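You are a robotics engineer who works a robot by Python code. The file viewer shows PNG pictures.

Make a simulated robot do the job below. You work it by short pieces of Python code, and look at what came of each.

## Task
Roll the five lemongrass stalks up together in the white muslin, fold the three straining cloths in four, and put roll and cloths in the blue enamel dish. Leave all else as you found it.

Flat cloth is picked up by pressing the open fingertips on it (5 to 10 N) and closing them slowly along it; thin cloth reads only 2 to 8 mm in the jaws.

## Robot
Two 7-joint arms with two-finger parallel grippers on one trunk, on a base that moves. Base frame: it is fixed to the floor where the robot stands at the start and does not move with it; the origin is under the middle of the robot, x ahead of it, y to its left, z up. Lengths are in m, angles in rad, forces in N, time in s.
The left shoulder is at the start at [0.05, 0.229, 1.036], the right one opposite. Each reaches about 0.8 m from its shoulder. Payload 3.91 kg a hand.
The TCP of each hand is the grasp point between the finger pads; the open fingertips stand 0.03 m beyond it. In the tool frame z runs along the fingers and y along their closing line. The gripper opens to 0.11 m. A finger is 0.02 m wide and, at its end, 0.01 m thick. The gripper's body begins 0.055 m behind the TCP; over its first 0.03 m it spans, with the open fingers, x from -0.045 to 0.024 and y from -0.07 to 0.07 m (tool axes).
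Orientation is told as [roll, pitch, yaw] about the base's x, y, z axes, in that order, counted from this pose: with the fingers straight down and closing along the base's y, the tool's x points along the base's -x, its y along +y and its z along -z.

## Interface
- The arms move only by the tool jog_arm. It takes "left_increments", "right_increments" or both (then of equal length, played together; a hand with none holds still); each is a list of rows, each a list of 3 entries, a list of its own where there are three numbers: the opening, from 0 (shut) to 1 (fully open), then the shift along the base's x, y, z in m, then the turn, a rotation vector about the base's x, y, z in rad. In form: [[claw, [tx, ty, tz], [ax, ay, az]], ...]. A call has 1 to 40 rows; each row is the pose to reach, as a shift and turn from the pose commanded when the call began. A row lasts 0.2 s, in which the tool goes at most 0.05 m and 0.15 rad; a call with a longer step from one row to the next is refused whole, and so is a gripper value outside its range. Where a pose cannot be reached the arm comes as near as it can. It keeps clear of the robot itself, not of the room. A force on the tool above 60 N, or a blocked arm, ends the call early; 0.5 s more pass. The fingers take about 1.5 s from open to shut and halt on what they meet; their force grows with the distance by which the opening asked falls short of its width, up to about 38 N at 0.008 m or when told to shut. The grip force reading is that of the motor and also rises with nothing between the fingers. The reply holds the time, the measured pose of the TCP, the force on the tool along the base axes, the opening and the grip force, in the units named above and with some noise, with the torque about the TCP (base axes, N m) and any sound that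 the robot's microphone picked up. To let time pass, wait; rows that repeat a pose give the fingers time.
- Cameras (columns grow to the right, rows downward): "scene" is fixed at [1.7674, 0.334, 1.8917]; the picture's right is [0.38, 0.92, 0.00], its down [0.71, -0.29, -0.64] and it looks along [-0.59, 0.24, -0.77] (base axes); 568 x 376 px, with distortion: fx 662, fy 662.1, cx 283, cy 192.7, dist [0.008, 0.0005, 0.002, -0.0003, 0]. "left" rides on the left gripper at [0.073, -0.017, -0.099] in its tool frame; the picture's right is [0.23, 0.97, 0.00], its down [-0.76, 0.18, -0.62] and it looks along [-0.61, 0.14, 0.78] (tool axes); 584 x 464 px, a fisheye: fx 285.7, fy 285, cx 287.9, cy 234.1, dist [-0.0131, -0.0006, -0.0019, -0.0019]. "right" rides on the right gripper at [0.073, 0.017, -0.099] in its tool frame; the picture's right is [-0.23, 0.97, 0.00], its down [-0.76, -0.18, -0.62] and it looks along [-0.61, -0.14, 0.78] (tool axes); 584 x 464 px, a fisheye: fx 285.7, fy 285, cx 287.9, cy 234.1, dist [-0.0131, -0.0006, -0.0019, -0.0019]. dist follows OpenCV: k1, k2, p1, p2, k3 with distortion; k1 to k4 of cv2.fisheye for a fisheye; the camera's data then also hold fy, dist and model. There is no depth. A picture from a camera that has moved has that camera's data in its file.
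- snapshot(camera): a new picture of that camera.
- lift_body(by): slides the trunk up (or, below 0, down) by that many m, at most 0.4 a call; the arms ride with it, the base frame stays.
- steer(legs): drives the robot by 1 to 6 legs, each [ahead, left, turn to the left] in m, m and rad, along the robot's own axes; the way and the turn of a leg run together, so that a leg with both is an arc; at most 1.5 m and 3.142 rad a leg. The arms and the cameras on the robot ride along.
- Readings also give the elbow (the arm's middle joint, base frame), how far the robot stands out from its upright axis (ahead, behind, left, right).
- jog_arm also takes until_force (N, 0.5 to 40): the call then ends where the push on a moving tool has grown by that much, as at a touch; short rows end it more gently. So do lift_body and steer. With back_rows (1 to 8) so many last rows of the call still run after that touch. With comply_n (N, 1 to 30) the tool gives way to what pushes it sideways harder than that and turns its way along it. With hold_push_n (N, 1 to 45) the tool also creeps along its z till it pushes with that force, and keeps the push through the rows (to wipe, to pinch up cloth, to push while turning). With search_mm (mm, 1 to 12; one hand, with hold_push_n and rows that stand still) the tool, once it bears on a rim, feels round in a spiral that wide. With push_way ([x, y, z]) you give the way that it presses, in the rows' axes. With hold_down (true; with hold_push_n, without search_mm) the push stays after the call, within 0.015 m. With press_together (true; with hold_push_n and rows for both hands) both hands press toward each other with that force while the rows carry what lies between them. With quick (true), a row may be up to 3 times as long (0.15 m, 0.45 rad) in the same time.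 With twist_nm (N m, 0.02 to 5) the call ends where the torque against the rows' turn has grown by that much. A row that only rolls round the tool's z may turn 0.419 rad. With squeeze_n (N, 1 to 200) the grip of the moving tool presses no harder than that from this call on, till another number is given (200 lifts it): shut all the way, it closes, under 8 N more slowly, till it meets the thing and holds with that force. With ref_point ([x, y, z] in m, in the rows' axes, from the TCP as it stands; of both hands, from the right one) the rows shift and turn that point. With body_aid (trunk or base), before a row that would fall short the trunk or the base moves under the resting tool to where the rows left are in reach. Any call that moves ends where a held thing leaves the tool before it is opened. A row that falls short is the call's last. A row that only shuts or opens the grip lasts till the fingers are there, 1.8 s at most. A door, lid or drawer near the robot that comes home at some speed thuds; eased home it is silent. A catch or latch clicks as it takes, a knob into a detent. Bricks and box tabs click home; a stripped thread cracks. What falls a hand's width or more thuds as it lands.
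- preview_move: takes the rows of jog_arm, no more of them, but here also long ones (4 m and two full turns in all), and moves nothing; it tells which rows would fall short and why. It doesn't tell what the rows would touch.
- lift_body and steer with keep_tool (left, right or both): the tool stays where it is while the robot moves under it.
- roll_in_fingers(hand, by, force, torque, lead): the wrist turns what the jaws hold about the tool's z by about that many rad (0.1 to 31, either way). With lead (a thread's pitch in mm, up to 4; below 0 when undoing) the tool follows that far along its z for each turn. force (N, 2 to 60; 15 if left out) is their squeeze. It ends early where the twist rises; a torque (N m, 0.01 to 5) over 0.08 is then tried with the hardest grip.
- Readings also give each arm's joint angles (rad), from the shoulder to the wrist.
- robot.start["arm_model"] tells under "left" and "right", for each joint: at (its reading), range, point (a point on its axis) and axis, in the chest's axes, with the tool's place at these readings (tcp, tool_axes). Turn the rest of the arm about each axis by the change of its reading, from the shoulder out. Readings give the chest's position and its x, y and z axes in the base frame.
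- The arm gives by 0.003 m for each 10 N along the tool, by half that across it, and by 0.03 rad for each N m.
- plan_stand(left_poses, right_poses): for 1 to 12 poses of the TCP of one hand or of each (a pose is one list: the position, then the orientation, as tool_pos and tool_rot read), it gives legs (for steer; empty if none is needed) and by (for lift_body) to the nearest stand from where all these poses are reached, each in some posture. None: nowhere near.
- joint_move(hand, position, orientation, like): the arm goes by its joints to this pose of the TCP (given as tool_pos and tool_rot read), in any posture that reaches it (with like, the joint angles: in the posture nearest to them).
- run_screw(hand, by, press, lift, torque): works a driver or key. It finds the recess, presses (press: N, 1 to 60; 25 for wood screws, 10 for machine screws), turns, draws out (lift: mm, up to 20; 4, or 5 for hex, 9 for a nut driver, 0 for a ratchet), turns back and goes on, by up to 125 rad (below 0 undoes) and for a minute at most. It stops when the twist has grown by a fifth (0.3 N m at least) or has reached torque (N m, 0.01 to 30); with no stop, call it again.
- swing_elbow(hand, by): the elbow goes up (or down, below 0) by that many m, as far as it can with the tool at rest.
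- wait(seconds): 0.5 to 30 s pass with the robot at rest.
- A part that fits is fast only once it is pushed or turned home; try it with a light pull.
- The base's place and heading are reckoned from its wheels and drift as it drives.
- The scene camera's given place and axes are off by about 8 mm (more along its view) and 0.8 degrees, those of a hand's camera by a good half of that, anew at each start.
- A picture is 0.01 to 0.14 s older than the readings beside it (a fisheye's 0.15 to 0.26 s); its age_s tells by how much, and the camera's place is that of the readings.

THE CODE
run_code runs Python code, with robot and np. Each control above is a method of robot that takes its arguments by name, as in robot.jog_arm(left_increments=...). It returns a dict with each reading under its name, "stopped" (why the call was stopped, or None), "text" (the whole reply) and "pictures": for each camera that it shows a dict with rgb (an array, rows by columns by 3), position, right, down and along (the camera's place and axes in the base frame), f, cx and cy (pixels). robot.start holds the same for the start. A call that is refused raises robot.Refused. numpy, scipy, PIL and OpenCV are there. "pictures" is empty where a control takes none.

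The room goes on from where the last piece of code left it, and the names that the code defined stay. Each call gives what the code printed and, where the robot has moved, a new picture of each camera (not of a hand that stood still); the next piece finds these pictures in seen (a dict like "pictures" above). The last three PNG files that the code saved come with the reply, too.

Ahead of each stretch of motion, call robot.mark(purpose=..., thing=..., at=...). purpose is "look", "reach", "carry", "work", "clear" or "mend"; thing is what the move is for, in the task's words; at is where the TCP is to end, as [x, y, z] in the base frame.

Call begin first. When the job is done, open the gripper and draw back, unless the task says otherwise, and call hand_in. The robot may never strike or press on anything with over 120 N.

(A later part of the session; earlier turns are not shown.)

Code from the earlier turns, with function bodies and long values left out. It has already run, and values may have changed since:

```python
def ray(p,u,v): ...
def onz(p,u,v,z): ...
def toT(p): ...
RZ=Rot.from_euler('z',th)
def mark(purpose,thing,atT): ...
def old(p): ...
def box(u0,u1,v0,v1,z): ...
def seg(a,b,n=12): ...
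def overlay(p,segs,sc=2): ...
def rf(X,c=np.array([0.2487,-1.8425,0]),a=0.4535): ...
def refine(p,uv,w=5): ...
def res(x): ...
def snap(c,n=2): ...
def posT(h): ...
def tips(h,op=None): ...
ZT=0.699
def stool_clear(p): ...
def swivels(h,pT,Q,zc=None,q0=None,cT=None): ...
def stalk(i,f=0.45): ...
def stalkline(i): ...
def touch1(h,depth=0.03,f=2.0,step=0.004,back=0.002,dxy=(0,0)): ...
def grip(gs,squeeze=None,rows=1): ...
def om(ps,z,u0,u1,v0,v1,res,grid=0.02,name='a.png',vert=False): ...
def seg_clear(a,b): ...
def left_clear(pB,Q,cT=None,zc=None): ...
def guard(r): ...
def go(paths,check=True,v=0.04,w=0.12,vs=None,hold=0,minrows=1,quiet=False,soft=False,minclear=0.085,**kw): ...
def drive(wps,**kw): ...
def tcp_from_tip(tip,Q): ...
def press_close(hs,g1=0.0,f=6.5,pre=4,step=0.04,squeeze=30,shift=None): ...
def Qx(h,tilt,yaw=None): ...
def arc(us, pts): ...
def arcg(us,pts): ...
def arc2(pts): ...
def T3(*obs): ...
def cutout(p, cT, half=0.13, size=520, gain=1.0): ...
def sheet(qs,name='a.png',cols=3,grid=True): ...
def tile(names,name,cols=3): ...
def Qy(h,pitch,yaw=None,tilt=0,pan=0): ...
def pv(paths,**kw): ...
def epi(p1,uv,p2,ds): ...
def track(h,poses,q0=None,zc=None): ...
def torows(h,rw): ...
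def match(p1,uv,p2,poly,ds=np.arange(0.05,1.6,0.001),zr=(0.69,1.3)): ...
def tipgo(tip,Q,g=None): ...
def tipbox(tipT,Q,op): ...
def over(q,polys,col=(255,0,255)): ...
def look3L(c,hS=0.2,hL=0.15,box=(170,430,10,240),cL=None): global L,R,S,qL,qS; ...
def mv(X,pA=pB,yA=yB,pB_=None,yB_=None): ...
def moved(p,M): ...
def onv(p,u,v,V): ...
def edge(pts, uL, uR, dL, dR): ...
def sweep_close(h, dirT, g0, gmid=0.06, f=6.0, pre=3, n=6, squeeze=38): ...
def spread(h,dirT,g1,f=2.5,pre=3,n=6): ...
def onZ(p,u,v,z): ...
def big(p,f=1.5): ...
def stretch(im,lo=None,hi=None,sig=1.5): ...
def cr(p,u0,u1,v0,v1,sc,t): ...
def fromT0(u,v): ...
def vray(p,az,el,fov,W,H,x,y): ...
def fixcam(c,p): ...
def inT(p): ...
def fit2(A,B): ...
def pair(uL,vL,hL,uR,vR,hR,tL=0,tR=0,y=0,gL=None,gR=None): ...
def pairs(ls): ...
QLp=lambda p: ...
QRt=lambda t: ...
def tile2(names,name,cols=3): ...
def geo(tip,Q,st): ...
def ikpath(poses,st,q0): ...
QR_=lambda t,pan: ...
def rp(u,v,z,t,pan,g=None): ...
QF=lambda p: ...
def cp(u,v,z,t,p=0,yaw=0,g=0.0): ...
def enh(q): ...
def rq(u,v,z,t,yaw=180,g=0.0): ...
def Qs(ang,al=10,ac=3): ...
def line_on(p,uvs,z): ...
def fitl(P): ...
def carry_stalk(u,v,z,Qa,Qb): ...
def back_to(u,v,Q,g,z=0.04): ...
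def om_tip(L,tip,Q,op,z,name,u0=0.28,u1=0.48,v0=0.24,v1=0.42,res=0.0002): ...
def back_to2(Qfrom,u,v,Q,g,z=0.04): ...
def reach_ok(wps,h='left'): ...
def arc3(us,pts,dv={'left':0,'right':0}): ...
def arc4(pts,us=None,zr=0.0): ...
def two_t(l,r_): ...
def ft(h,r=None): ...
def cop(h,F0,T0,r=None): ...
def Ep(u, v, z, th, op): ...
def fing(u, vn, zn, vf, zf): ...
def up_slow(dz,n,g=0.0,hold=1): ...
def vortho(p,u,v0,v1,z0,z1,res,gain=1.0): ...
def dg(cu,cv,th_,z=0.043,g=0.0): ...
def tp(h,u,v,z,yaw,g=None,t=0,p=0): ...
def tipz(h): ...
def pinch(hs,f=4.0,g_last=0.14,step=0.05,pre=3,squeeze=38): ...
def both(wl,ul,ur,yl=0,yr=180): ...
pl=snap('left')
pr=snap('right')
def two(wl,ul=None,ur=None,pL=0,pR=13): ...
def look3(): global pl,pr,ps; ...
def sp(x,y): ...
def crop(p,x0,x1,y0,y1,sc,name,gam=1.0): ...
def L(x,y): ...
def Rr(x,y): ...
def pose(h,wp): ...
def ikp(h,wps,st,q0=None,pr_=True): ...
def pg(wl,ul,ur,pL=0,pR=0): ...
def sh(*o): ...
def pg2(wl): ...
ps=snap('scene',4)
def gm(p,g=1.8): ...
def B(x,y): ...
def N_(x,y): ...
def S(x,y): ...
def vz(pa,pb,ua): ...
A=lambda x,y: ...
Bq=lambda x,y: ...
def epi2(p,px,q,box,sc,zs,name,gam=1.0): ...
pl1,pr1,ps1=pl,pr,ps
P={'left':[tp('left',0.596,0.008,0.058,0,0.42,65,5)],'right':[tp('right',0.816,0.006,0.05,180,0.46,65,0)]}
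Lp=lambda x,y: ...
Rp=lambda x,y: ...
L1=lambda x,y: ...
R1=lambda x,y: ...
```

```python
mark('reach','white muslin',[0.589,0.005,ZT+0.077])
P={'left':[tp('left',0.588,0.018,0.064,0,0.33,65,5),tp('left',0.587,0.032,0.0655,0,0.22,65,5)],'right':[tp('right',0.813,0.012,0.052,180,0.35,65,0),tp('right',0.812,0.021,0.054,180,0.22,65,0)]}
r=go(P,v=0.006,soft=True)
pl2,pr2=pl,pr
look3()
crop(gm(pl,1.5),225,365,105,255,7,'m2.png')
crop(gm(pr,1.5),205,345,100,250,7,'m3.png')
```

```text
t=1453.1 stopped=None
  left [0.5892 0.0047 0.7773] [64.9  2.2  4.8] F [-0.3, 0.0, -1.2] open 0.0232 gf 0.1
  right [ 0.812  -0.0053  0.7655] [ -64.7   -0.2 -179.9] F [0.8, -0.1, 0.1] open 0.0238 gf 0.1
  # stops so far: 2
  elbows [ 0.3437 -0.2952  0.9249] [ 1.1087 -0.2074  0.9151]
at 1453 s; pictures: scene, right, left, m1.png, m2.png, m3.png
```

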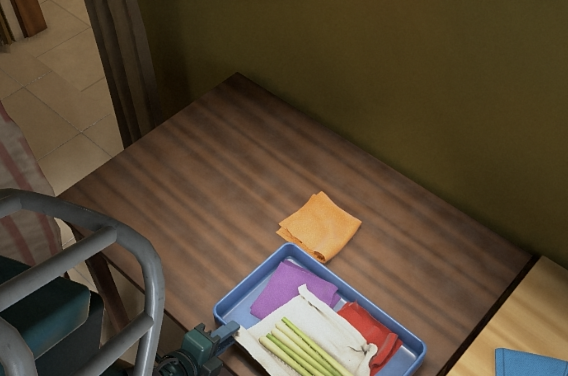

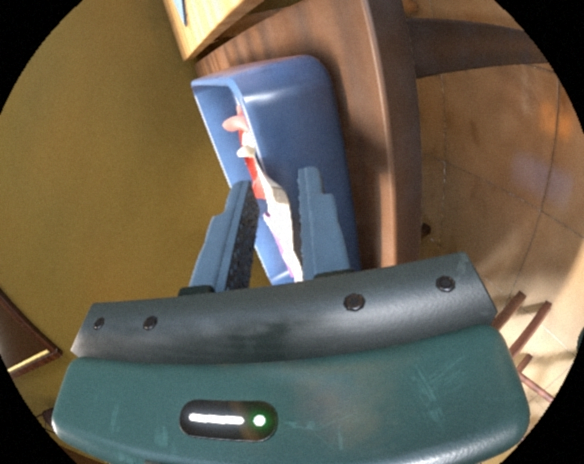

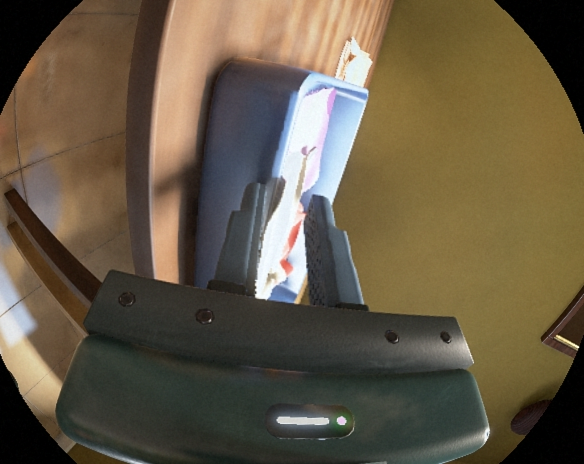

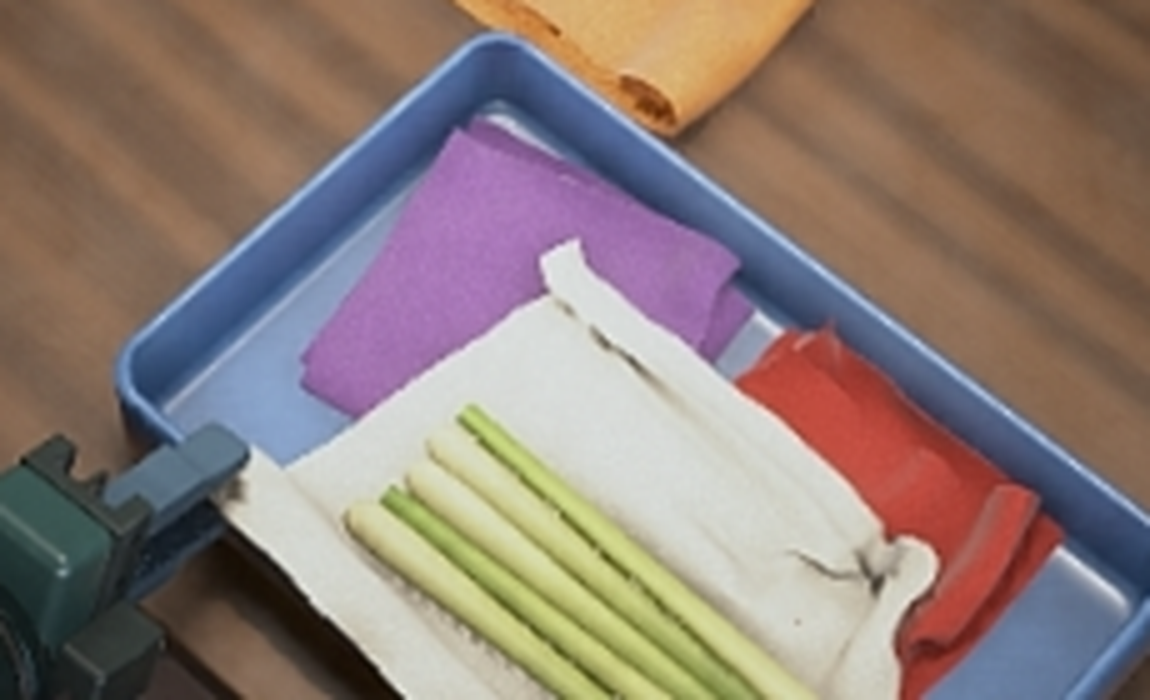

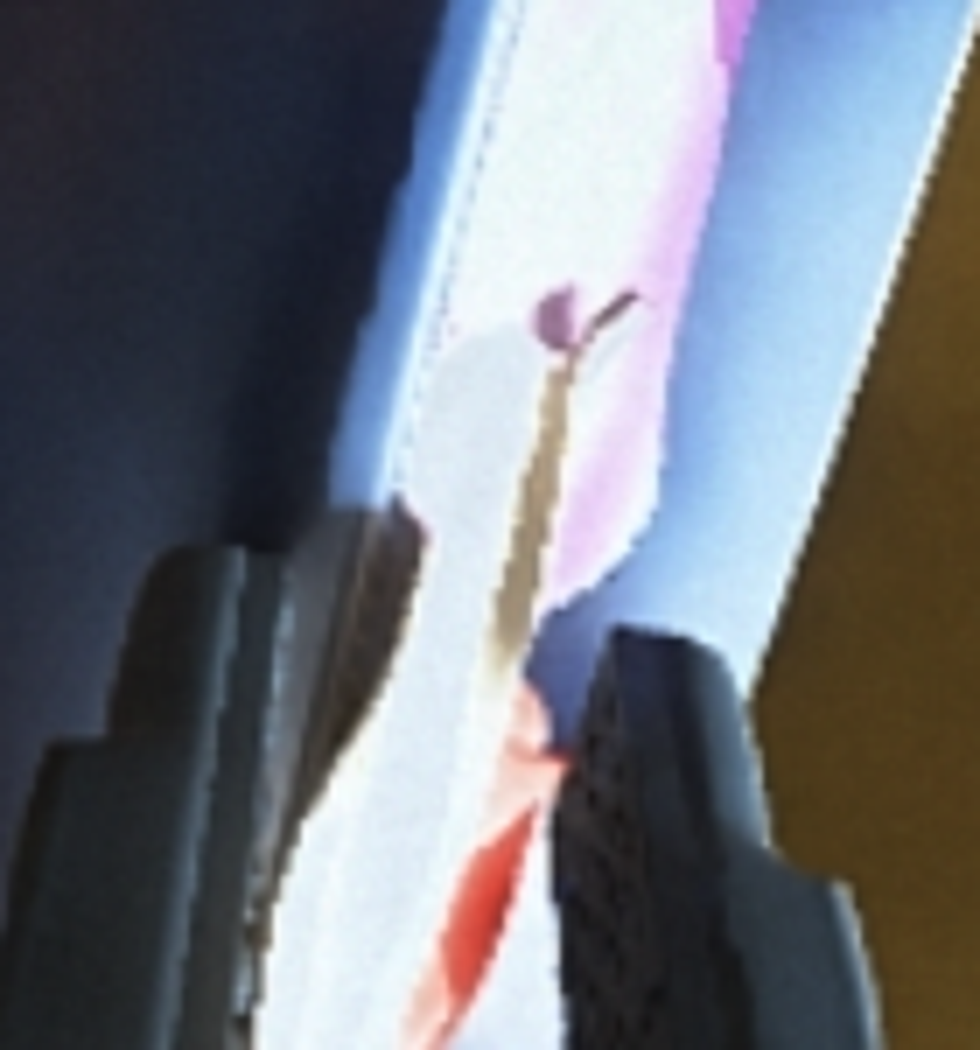

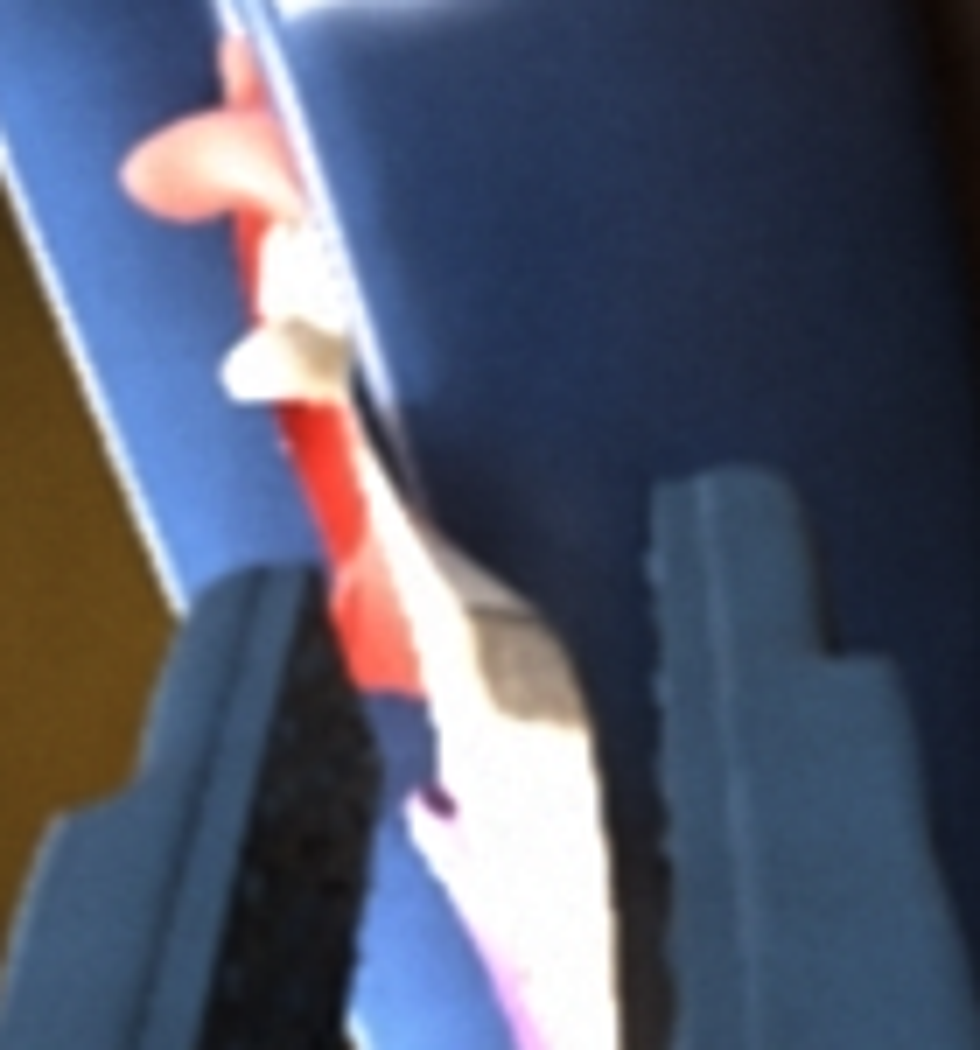

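```python
Lq=lambda x,y:(pl,225+x/7-0.5,105+y/7-0.5)
Rq=lambda x,y:(pr,205+x/7-0.5,100+y/7-0.5)
L2=lambda x,y:(pl2,195+x/6-0.5,85+y/6-0.5)
R2=lambda x,y:(pr2,205+x/6-0.5,80+y/6-0.5)
print('L',sh(Lq(428,540),L2(740,456)),sh(Lq(428,540),L1(438,303)),sh(Lq(428,540),L2(740,456),L1(438,303)))
print('R',sh(Rq(468,610),R2(303,640)),sh(Rq(468,610),R1(540,530)), sh(Rq(545,618),R2(365,645),R1(578,545)))
om([ps],ZT+0.061,0.55,0.70,0.0,0.08,0.0002,0.01,'c.png',True)
```

```text
L (array([0.5716, 0.0293]), 0.0635, array([0.0001, 0.0001])) (array([0.5689, 0.02  ]), 0.0651, array([0.0017, 0.0017])) (array([0.5683, 0.0179]), 0.0661, array([0.0017, 0.0003, 0.0018]))
R (array([0.8195, 0.0134]), 0.0576, array([0.0004, 0.0004])) (array([0.8239, 0.0059]), 0.0594, array([0.0001, 0.0001])) (array([0.8171, 0.013 ]), 0.0527, array([0.0001, 0.0006, 0.0006]))
at 1453 s; pictures: c.png
```

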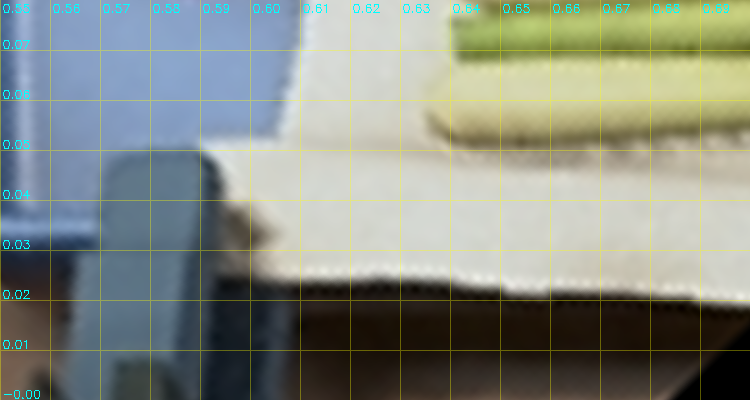

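```python
P={'left':[tp('left',0.587,0.034,0.0675,0,0.14,65,5)],'right':[tp('right',0.812,0.022,0.0545,180,0.14,65,0)]}
r=go(P,v=0.002,soft=True,quiet=True)
r=grip({'left':0.0,'right':0.0},squeeze=38)
look3()
crop(gm(pl,1.5),225,365,105,255,7,'m2.png')
crop(gm(pr,1.5),205,345,100,250,7,'m3.png')
```

```text
t=1454.7 stopped=None
  left [0.5892 0.0069 0.7782] [64.9  2.2  4.3] F [-0.3, 0.0, -1.2] open 0.0017 gf 37.8
  right [ 0.8119 -0.0054  0.7664] [ -65.     0.1 -179.9] F [0.8, -0.2, 0.5] open 0.0017 gf 37.4
  # stops so far: 2
at 1455 s; pictures: scene, right, left, m1.png, m2.png, m3.png
```

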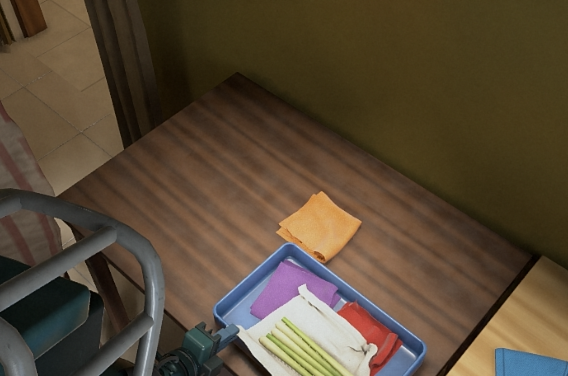

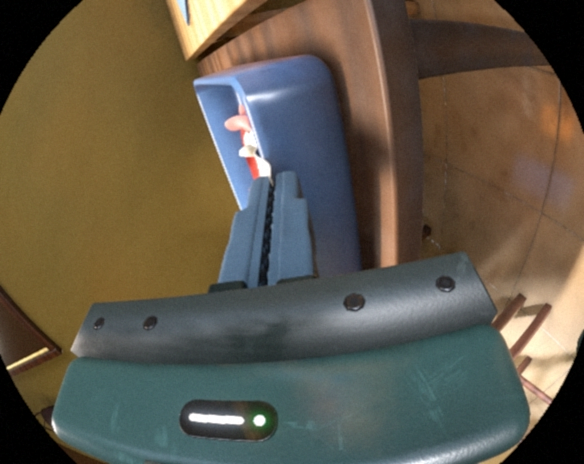

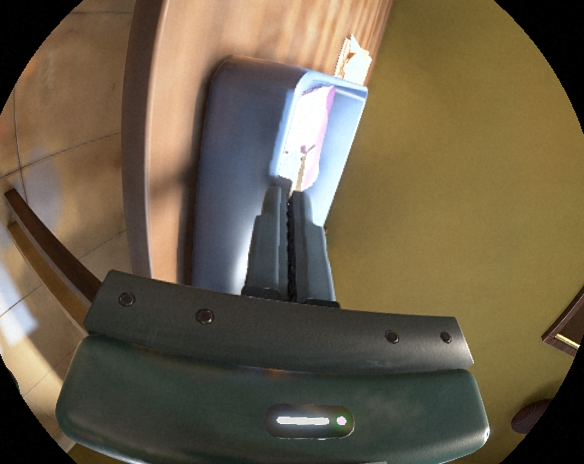

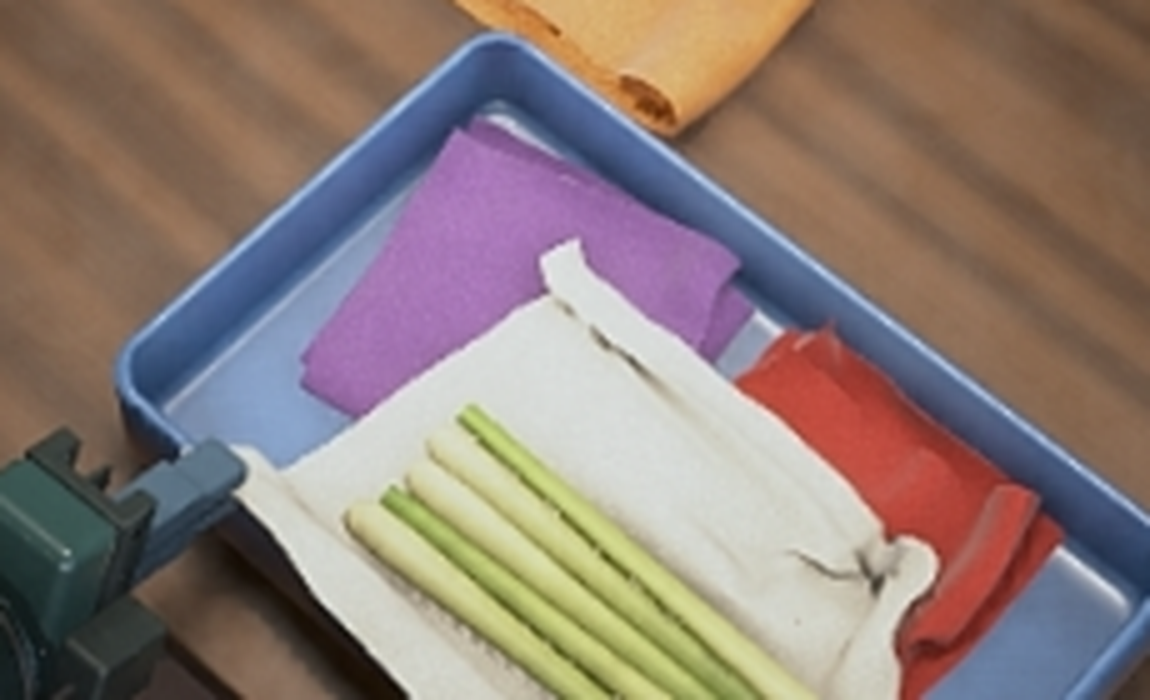

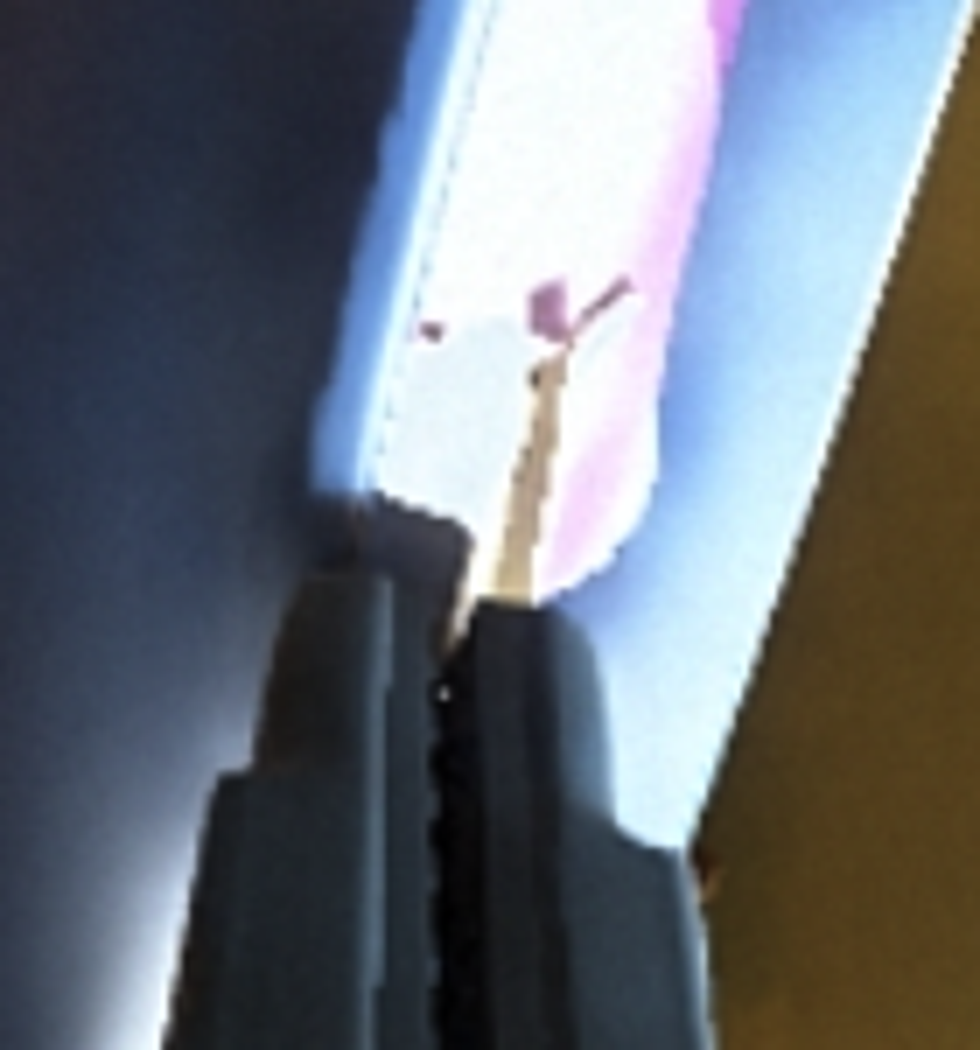

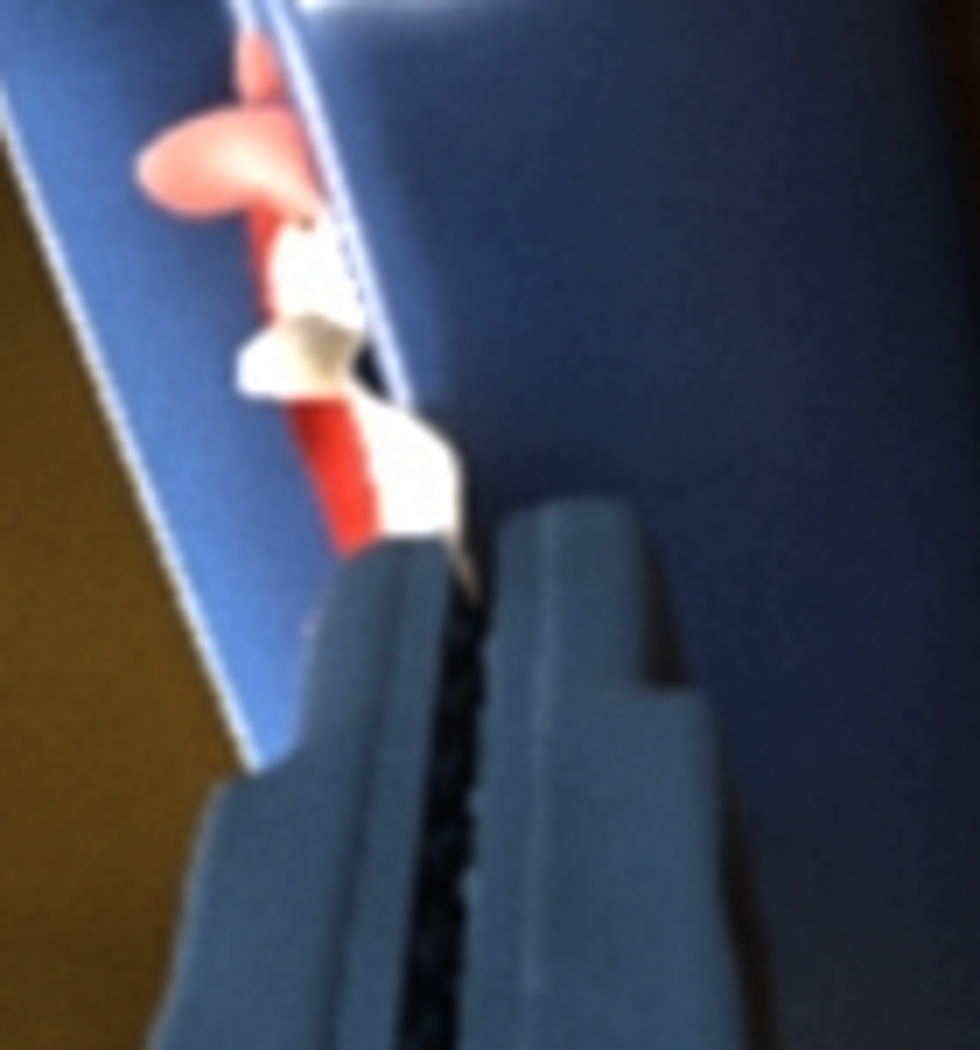

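```python
mark('work','white muslin',[0.592,-0.01,ZT+0.118])
P={'left':[tp('left',0.589,0.024,0.078+0.005,0,0,58,4),tp('left',0.591,0.016,0.099+0.005,0,0,50,3)],'right':[tp('right',0.814,0.019,0.075,180,0,58,0),tp('right',0.816,0.016,0.099,180,0,50,0)]}
pv(P,v=0.007)
r=go(P,v=0.007,soft=True)
look3()
om([ps],ZT+0.014,0.55,0.87,0.0,0.24,0.0003,0.02,'m1.png',True)
```

```text
9 rows; clear 0.10128489299611936 | every row is in reach
t=1456.9 stopped=None
  left [ 0.5928 -0.0071  0.8226] [50.1  1.9  2.6] F [-0.2, 0.4, -1.4] open 0.0017 gf 38.5
  right [ 0.816  -0.0072  0.8174] [-50.    0.2 179.9] F [1.0, 0.3, 0.1] open 0.0017 gf 38.1
  # stops so far: 2
  elbows [ 0.3302 -0.2779  0.937 ] [ 1.1192 -0.1882  0.929 ]
at 1457 s; pictures: scene, right, left, m2.png, m3.png, m1.png
```

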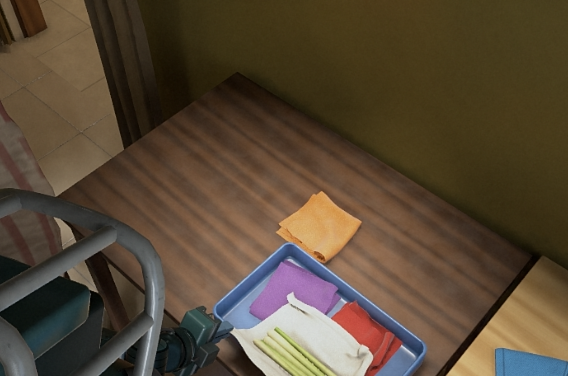

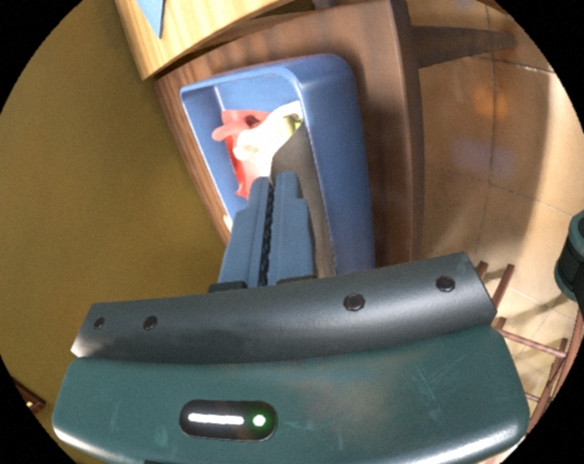

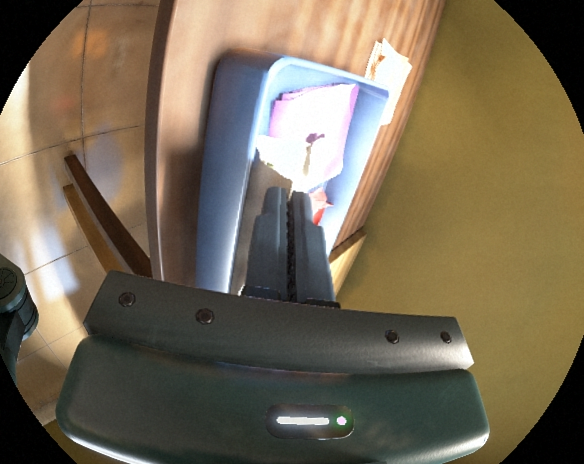

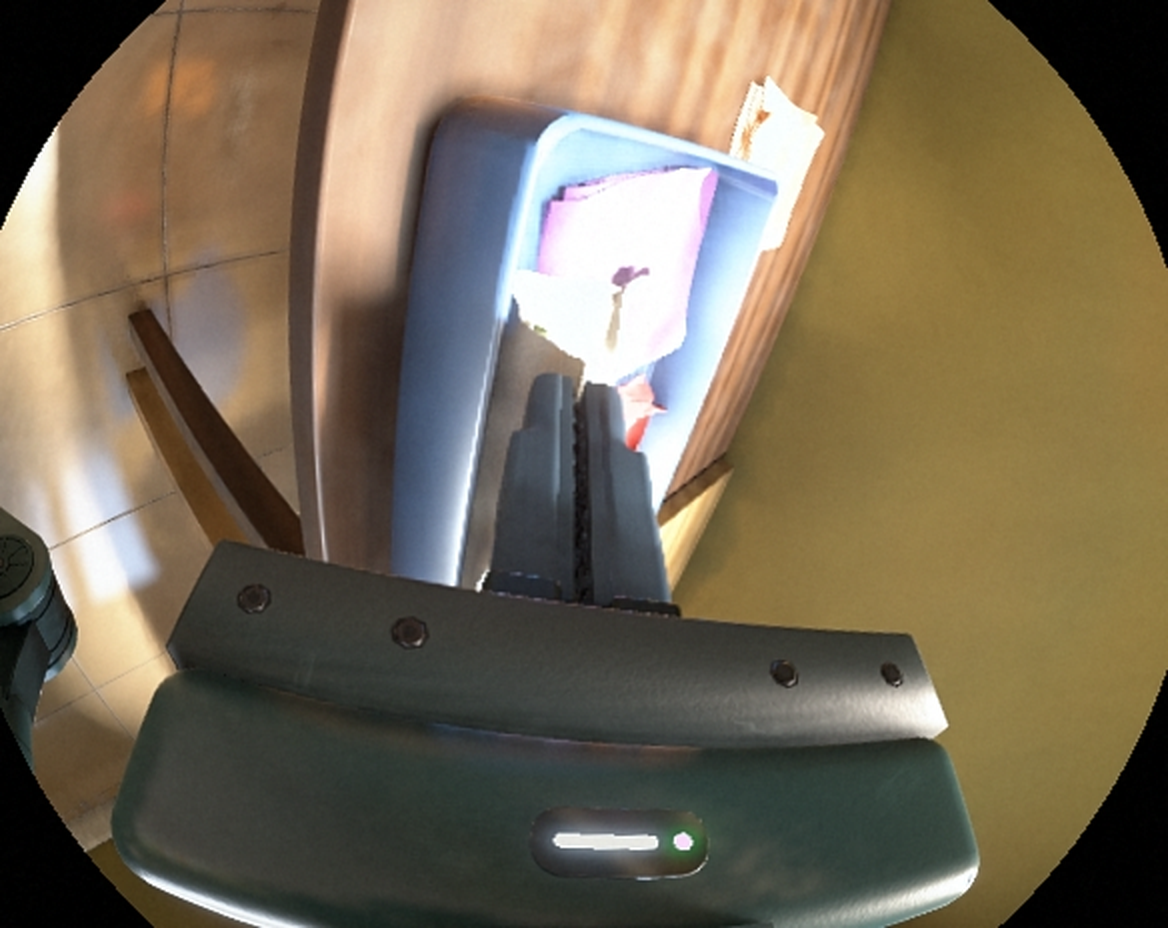

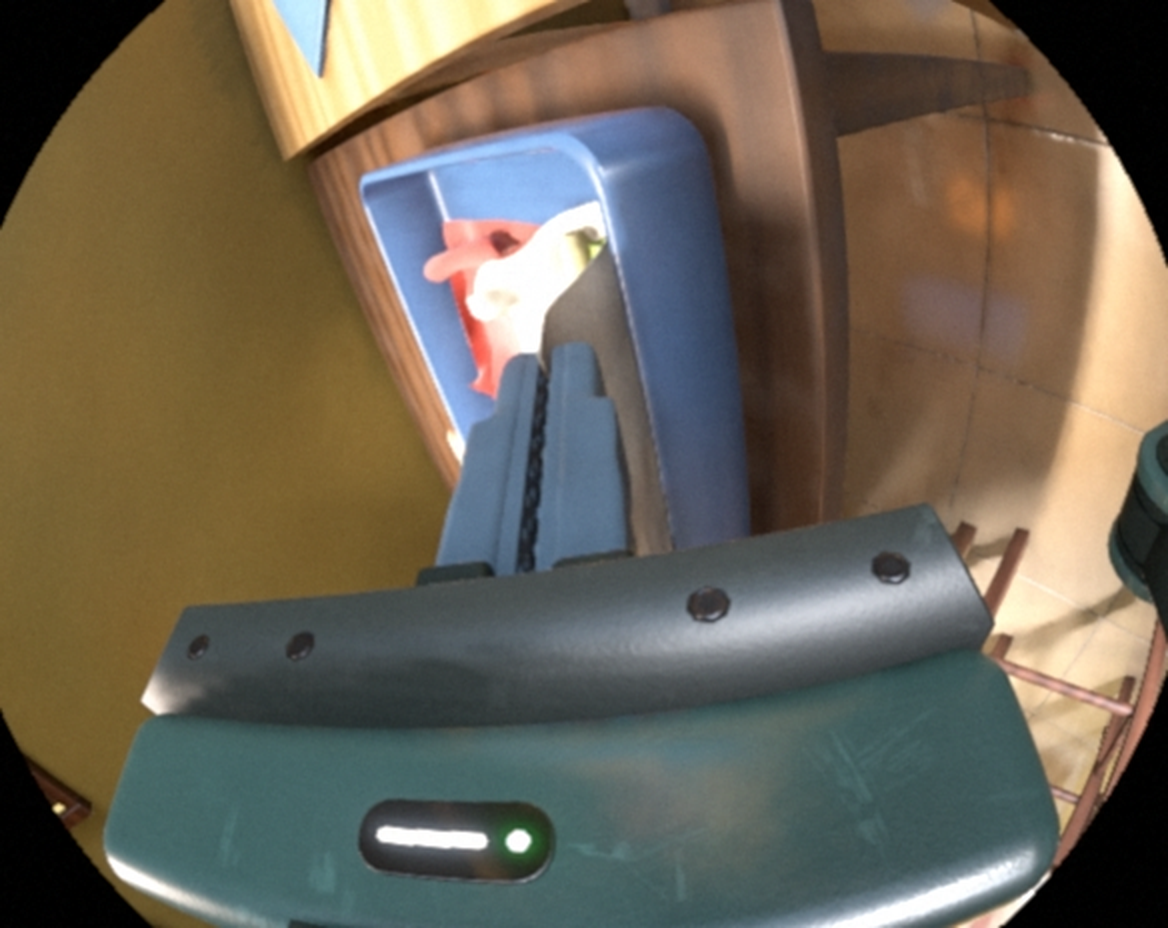

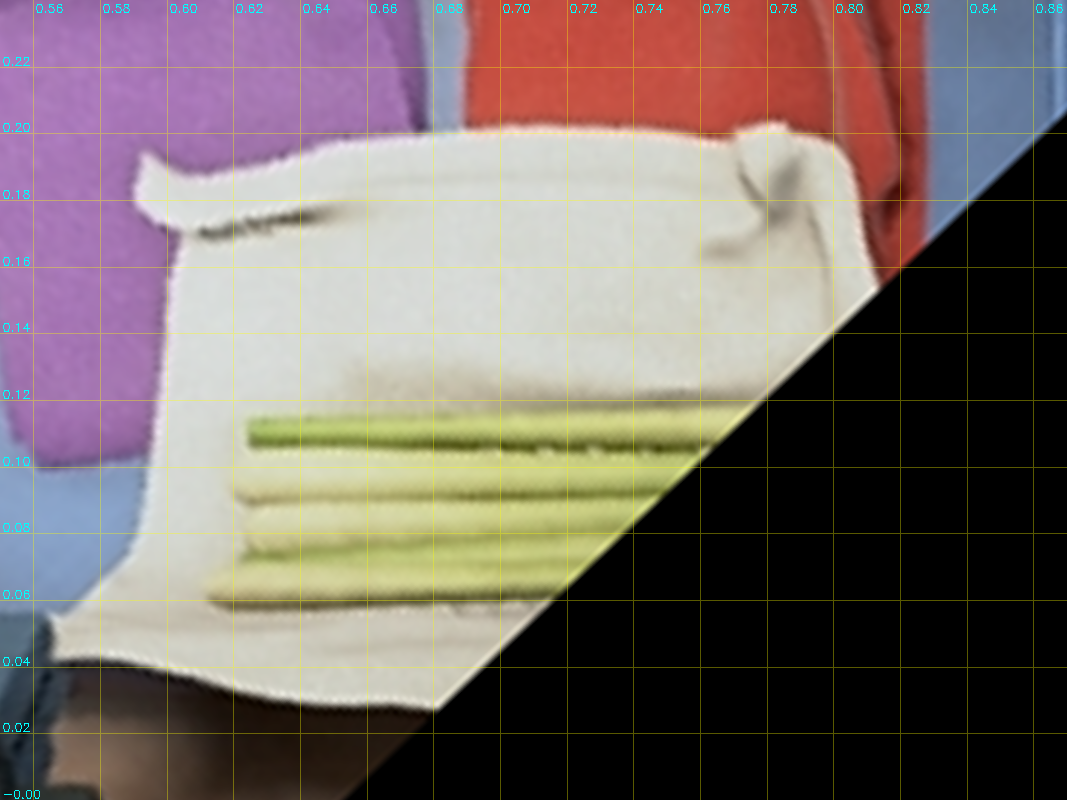

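```python
mark('work','white muslin',[0.598,0.137,ZT+0.07])
wl=[(0.592,0.818,0.045,0.103,0.103,33,2,0),(0.594,0.820,0.08,0.098,0.098,13,0,0),(0.596,0.8225,0.108,0.08,0.08,0,0,0),(0.597,0.8235,0.127,0.058,0.058,-5,0,0),(0.598,0.8245,0.133,0.04,0.04,-7,0,0)]
P=pg2(wl)
pv(P,v=0.012)
r=go(P,v=0.012,soft=True)
look3()
```

```text
16 rows; clear 0.10035995268134276 | every row is in reach
t=1460.6 stopped=None
  left [0.5985 0.1366 0.7741] [-6.8 -0.1  0. ] F [-0.1, -0.4, -0.8] open 0.0017 gf 37.7
  right [0.8247 0.1366 0.7691] [  6.8   0.  179.9] F [1.0, -0.2, 0.4] open 0.0017 gf 37.8
  # stops so far: 2
  elbows [ 0.4445 -0.099   0.963 ] [ 1.0194 -0.0752  0.982 ]
at 1461 s; pictures: scene, right, left, m1.png, m2.png, m3.png
```

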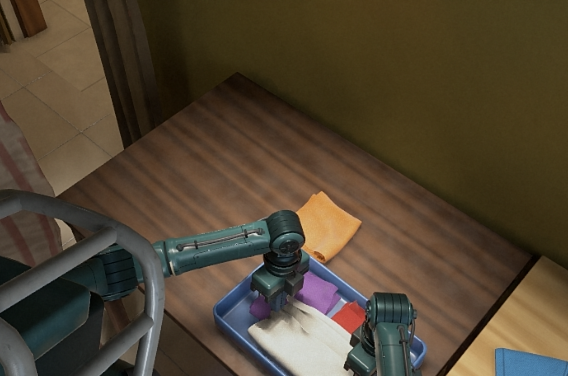

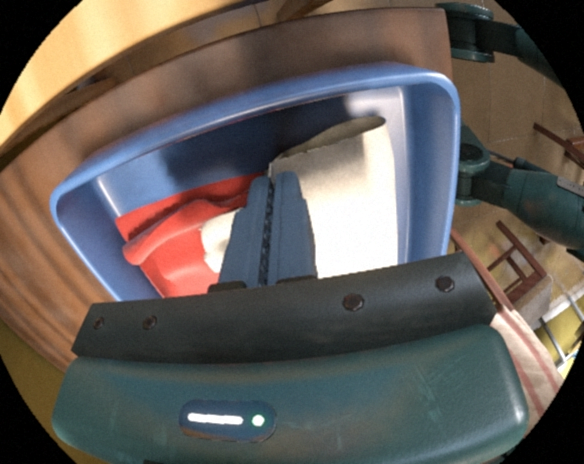

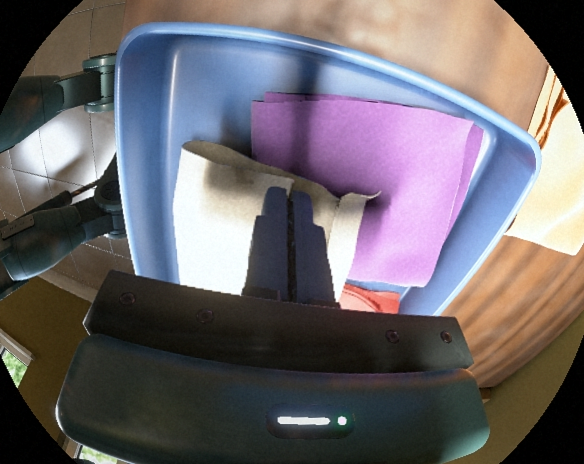

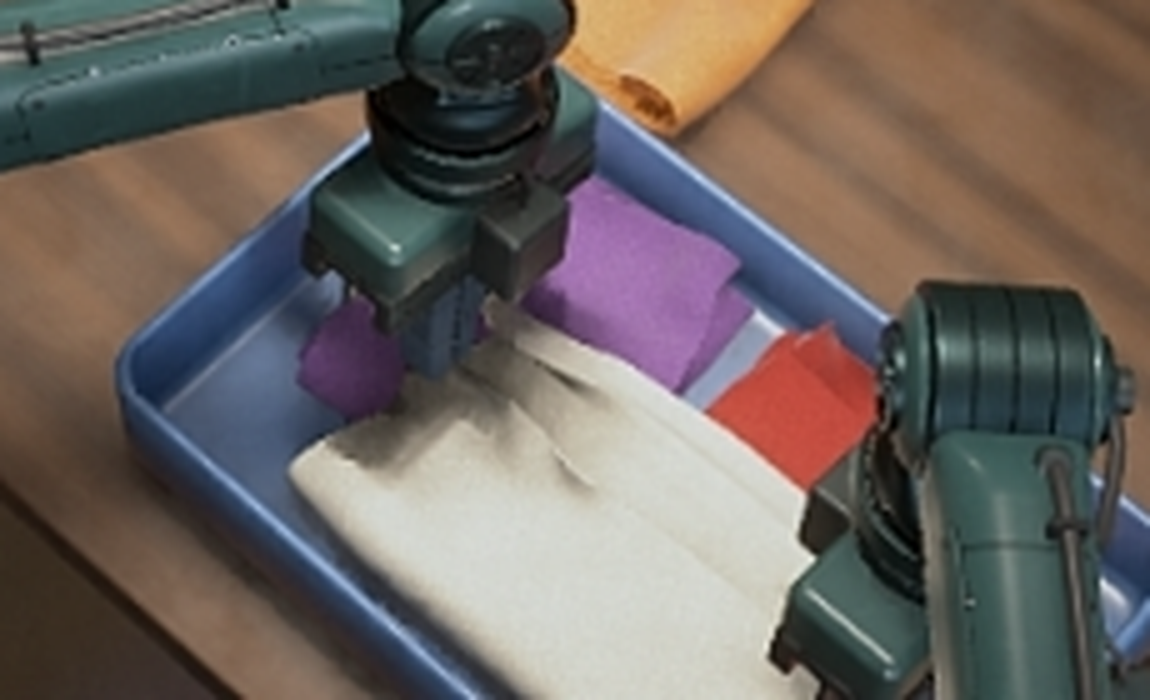

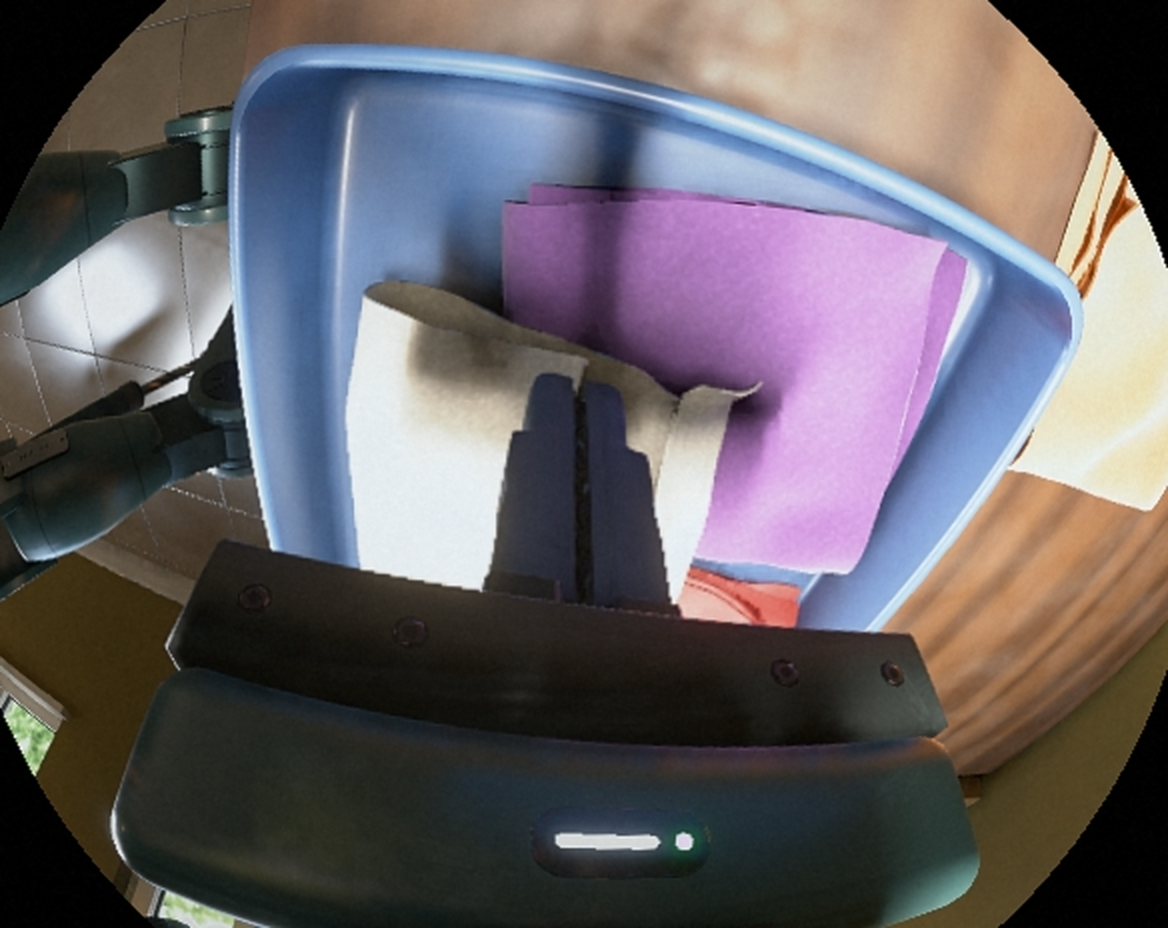

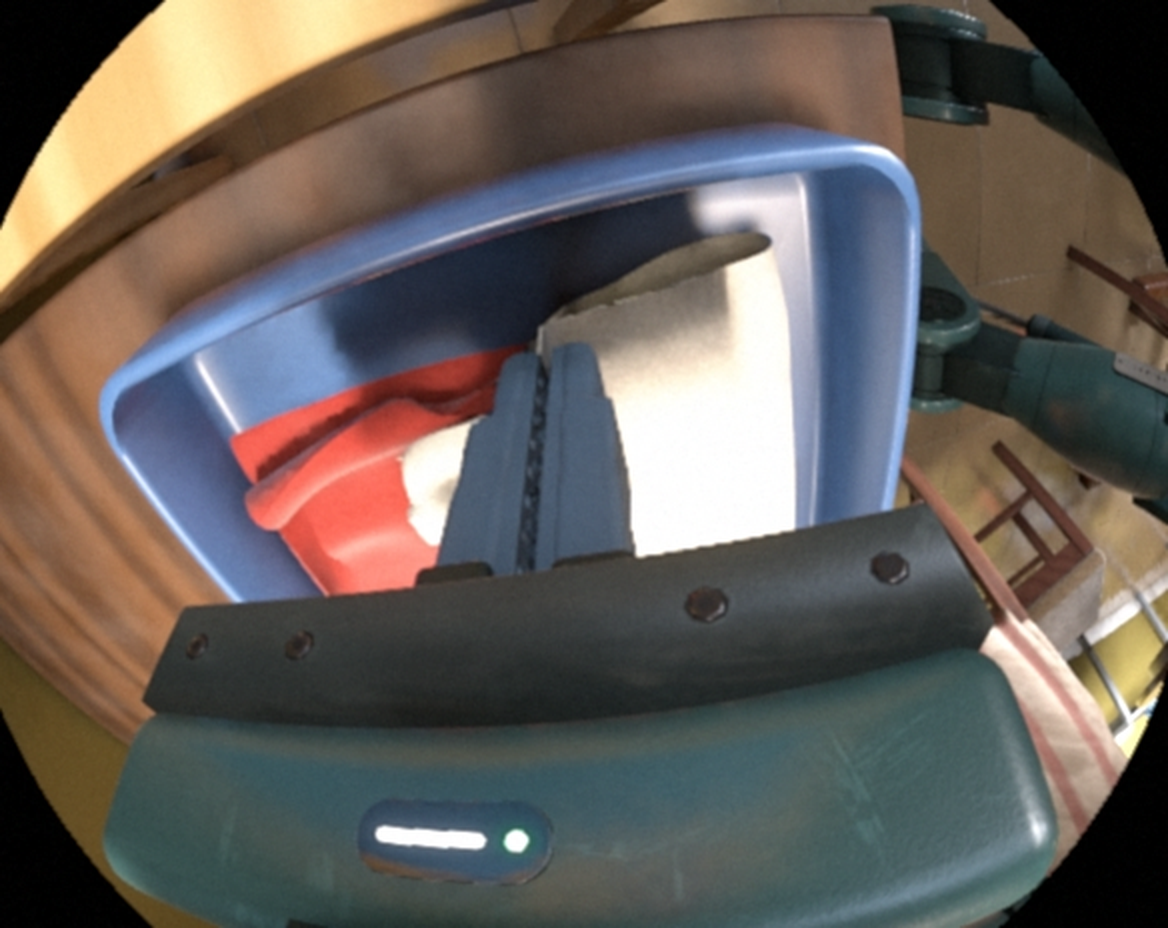

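```python
om([gm(ps,1.6),gm(pl,1.3),gm(pr,1.0)],ZT+0.02,0.56,0.88,0.03,0.21,0.0004,0.02,'c.png',True)
crop(pr,255,405,95,205,7,'b.png',0.6)
crop(pl,165,395,125,235,5,'a.png',0.7)
```

```text
at 1461 s; pictures: c.png, b.png, a.png
```

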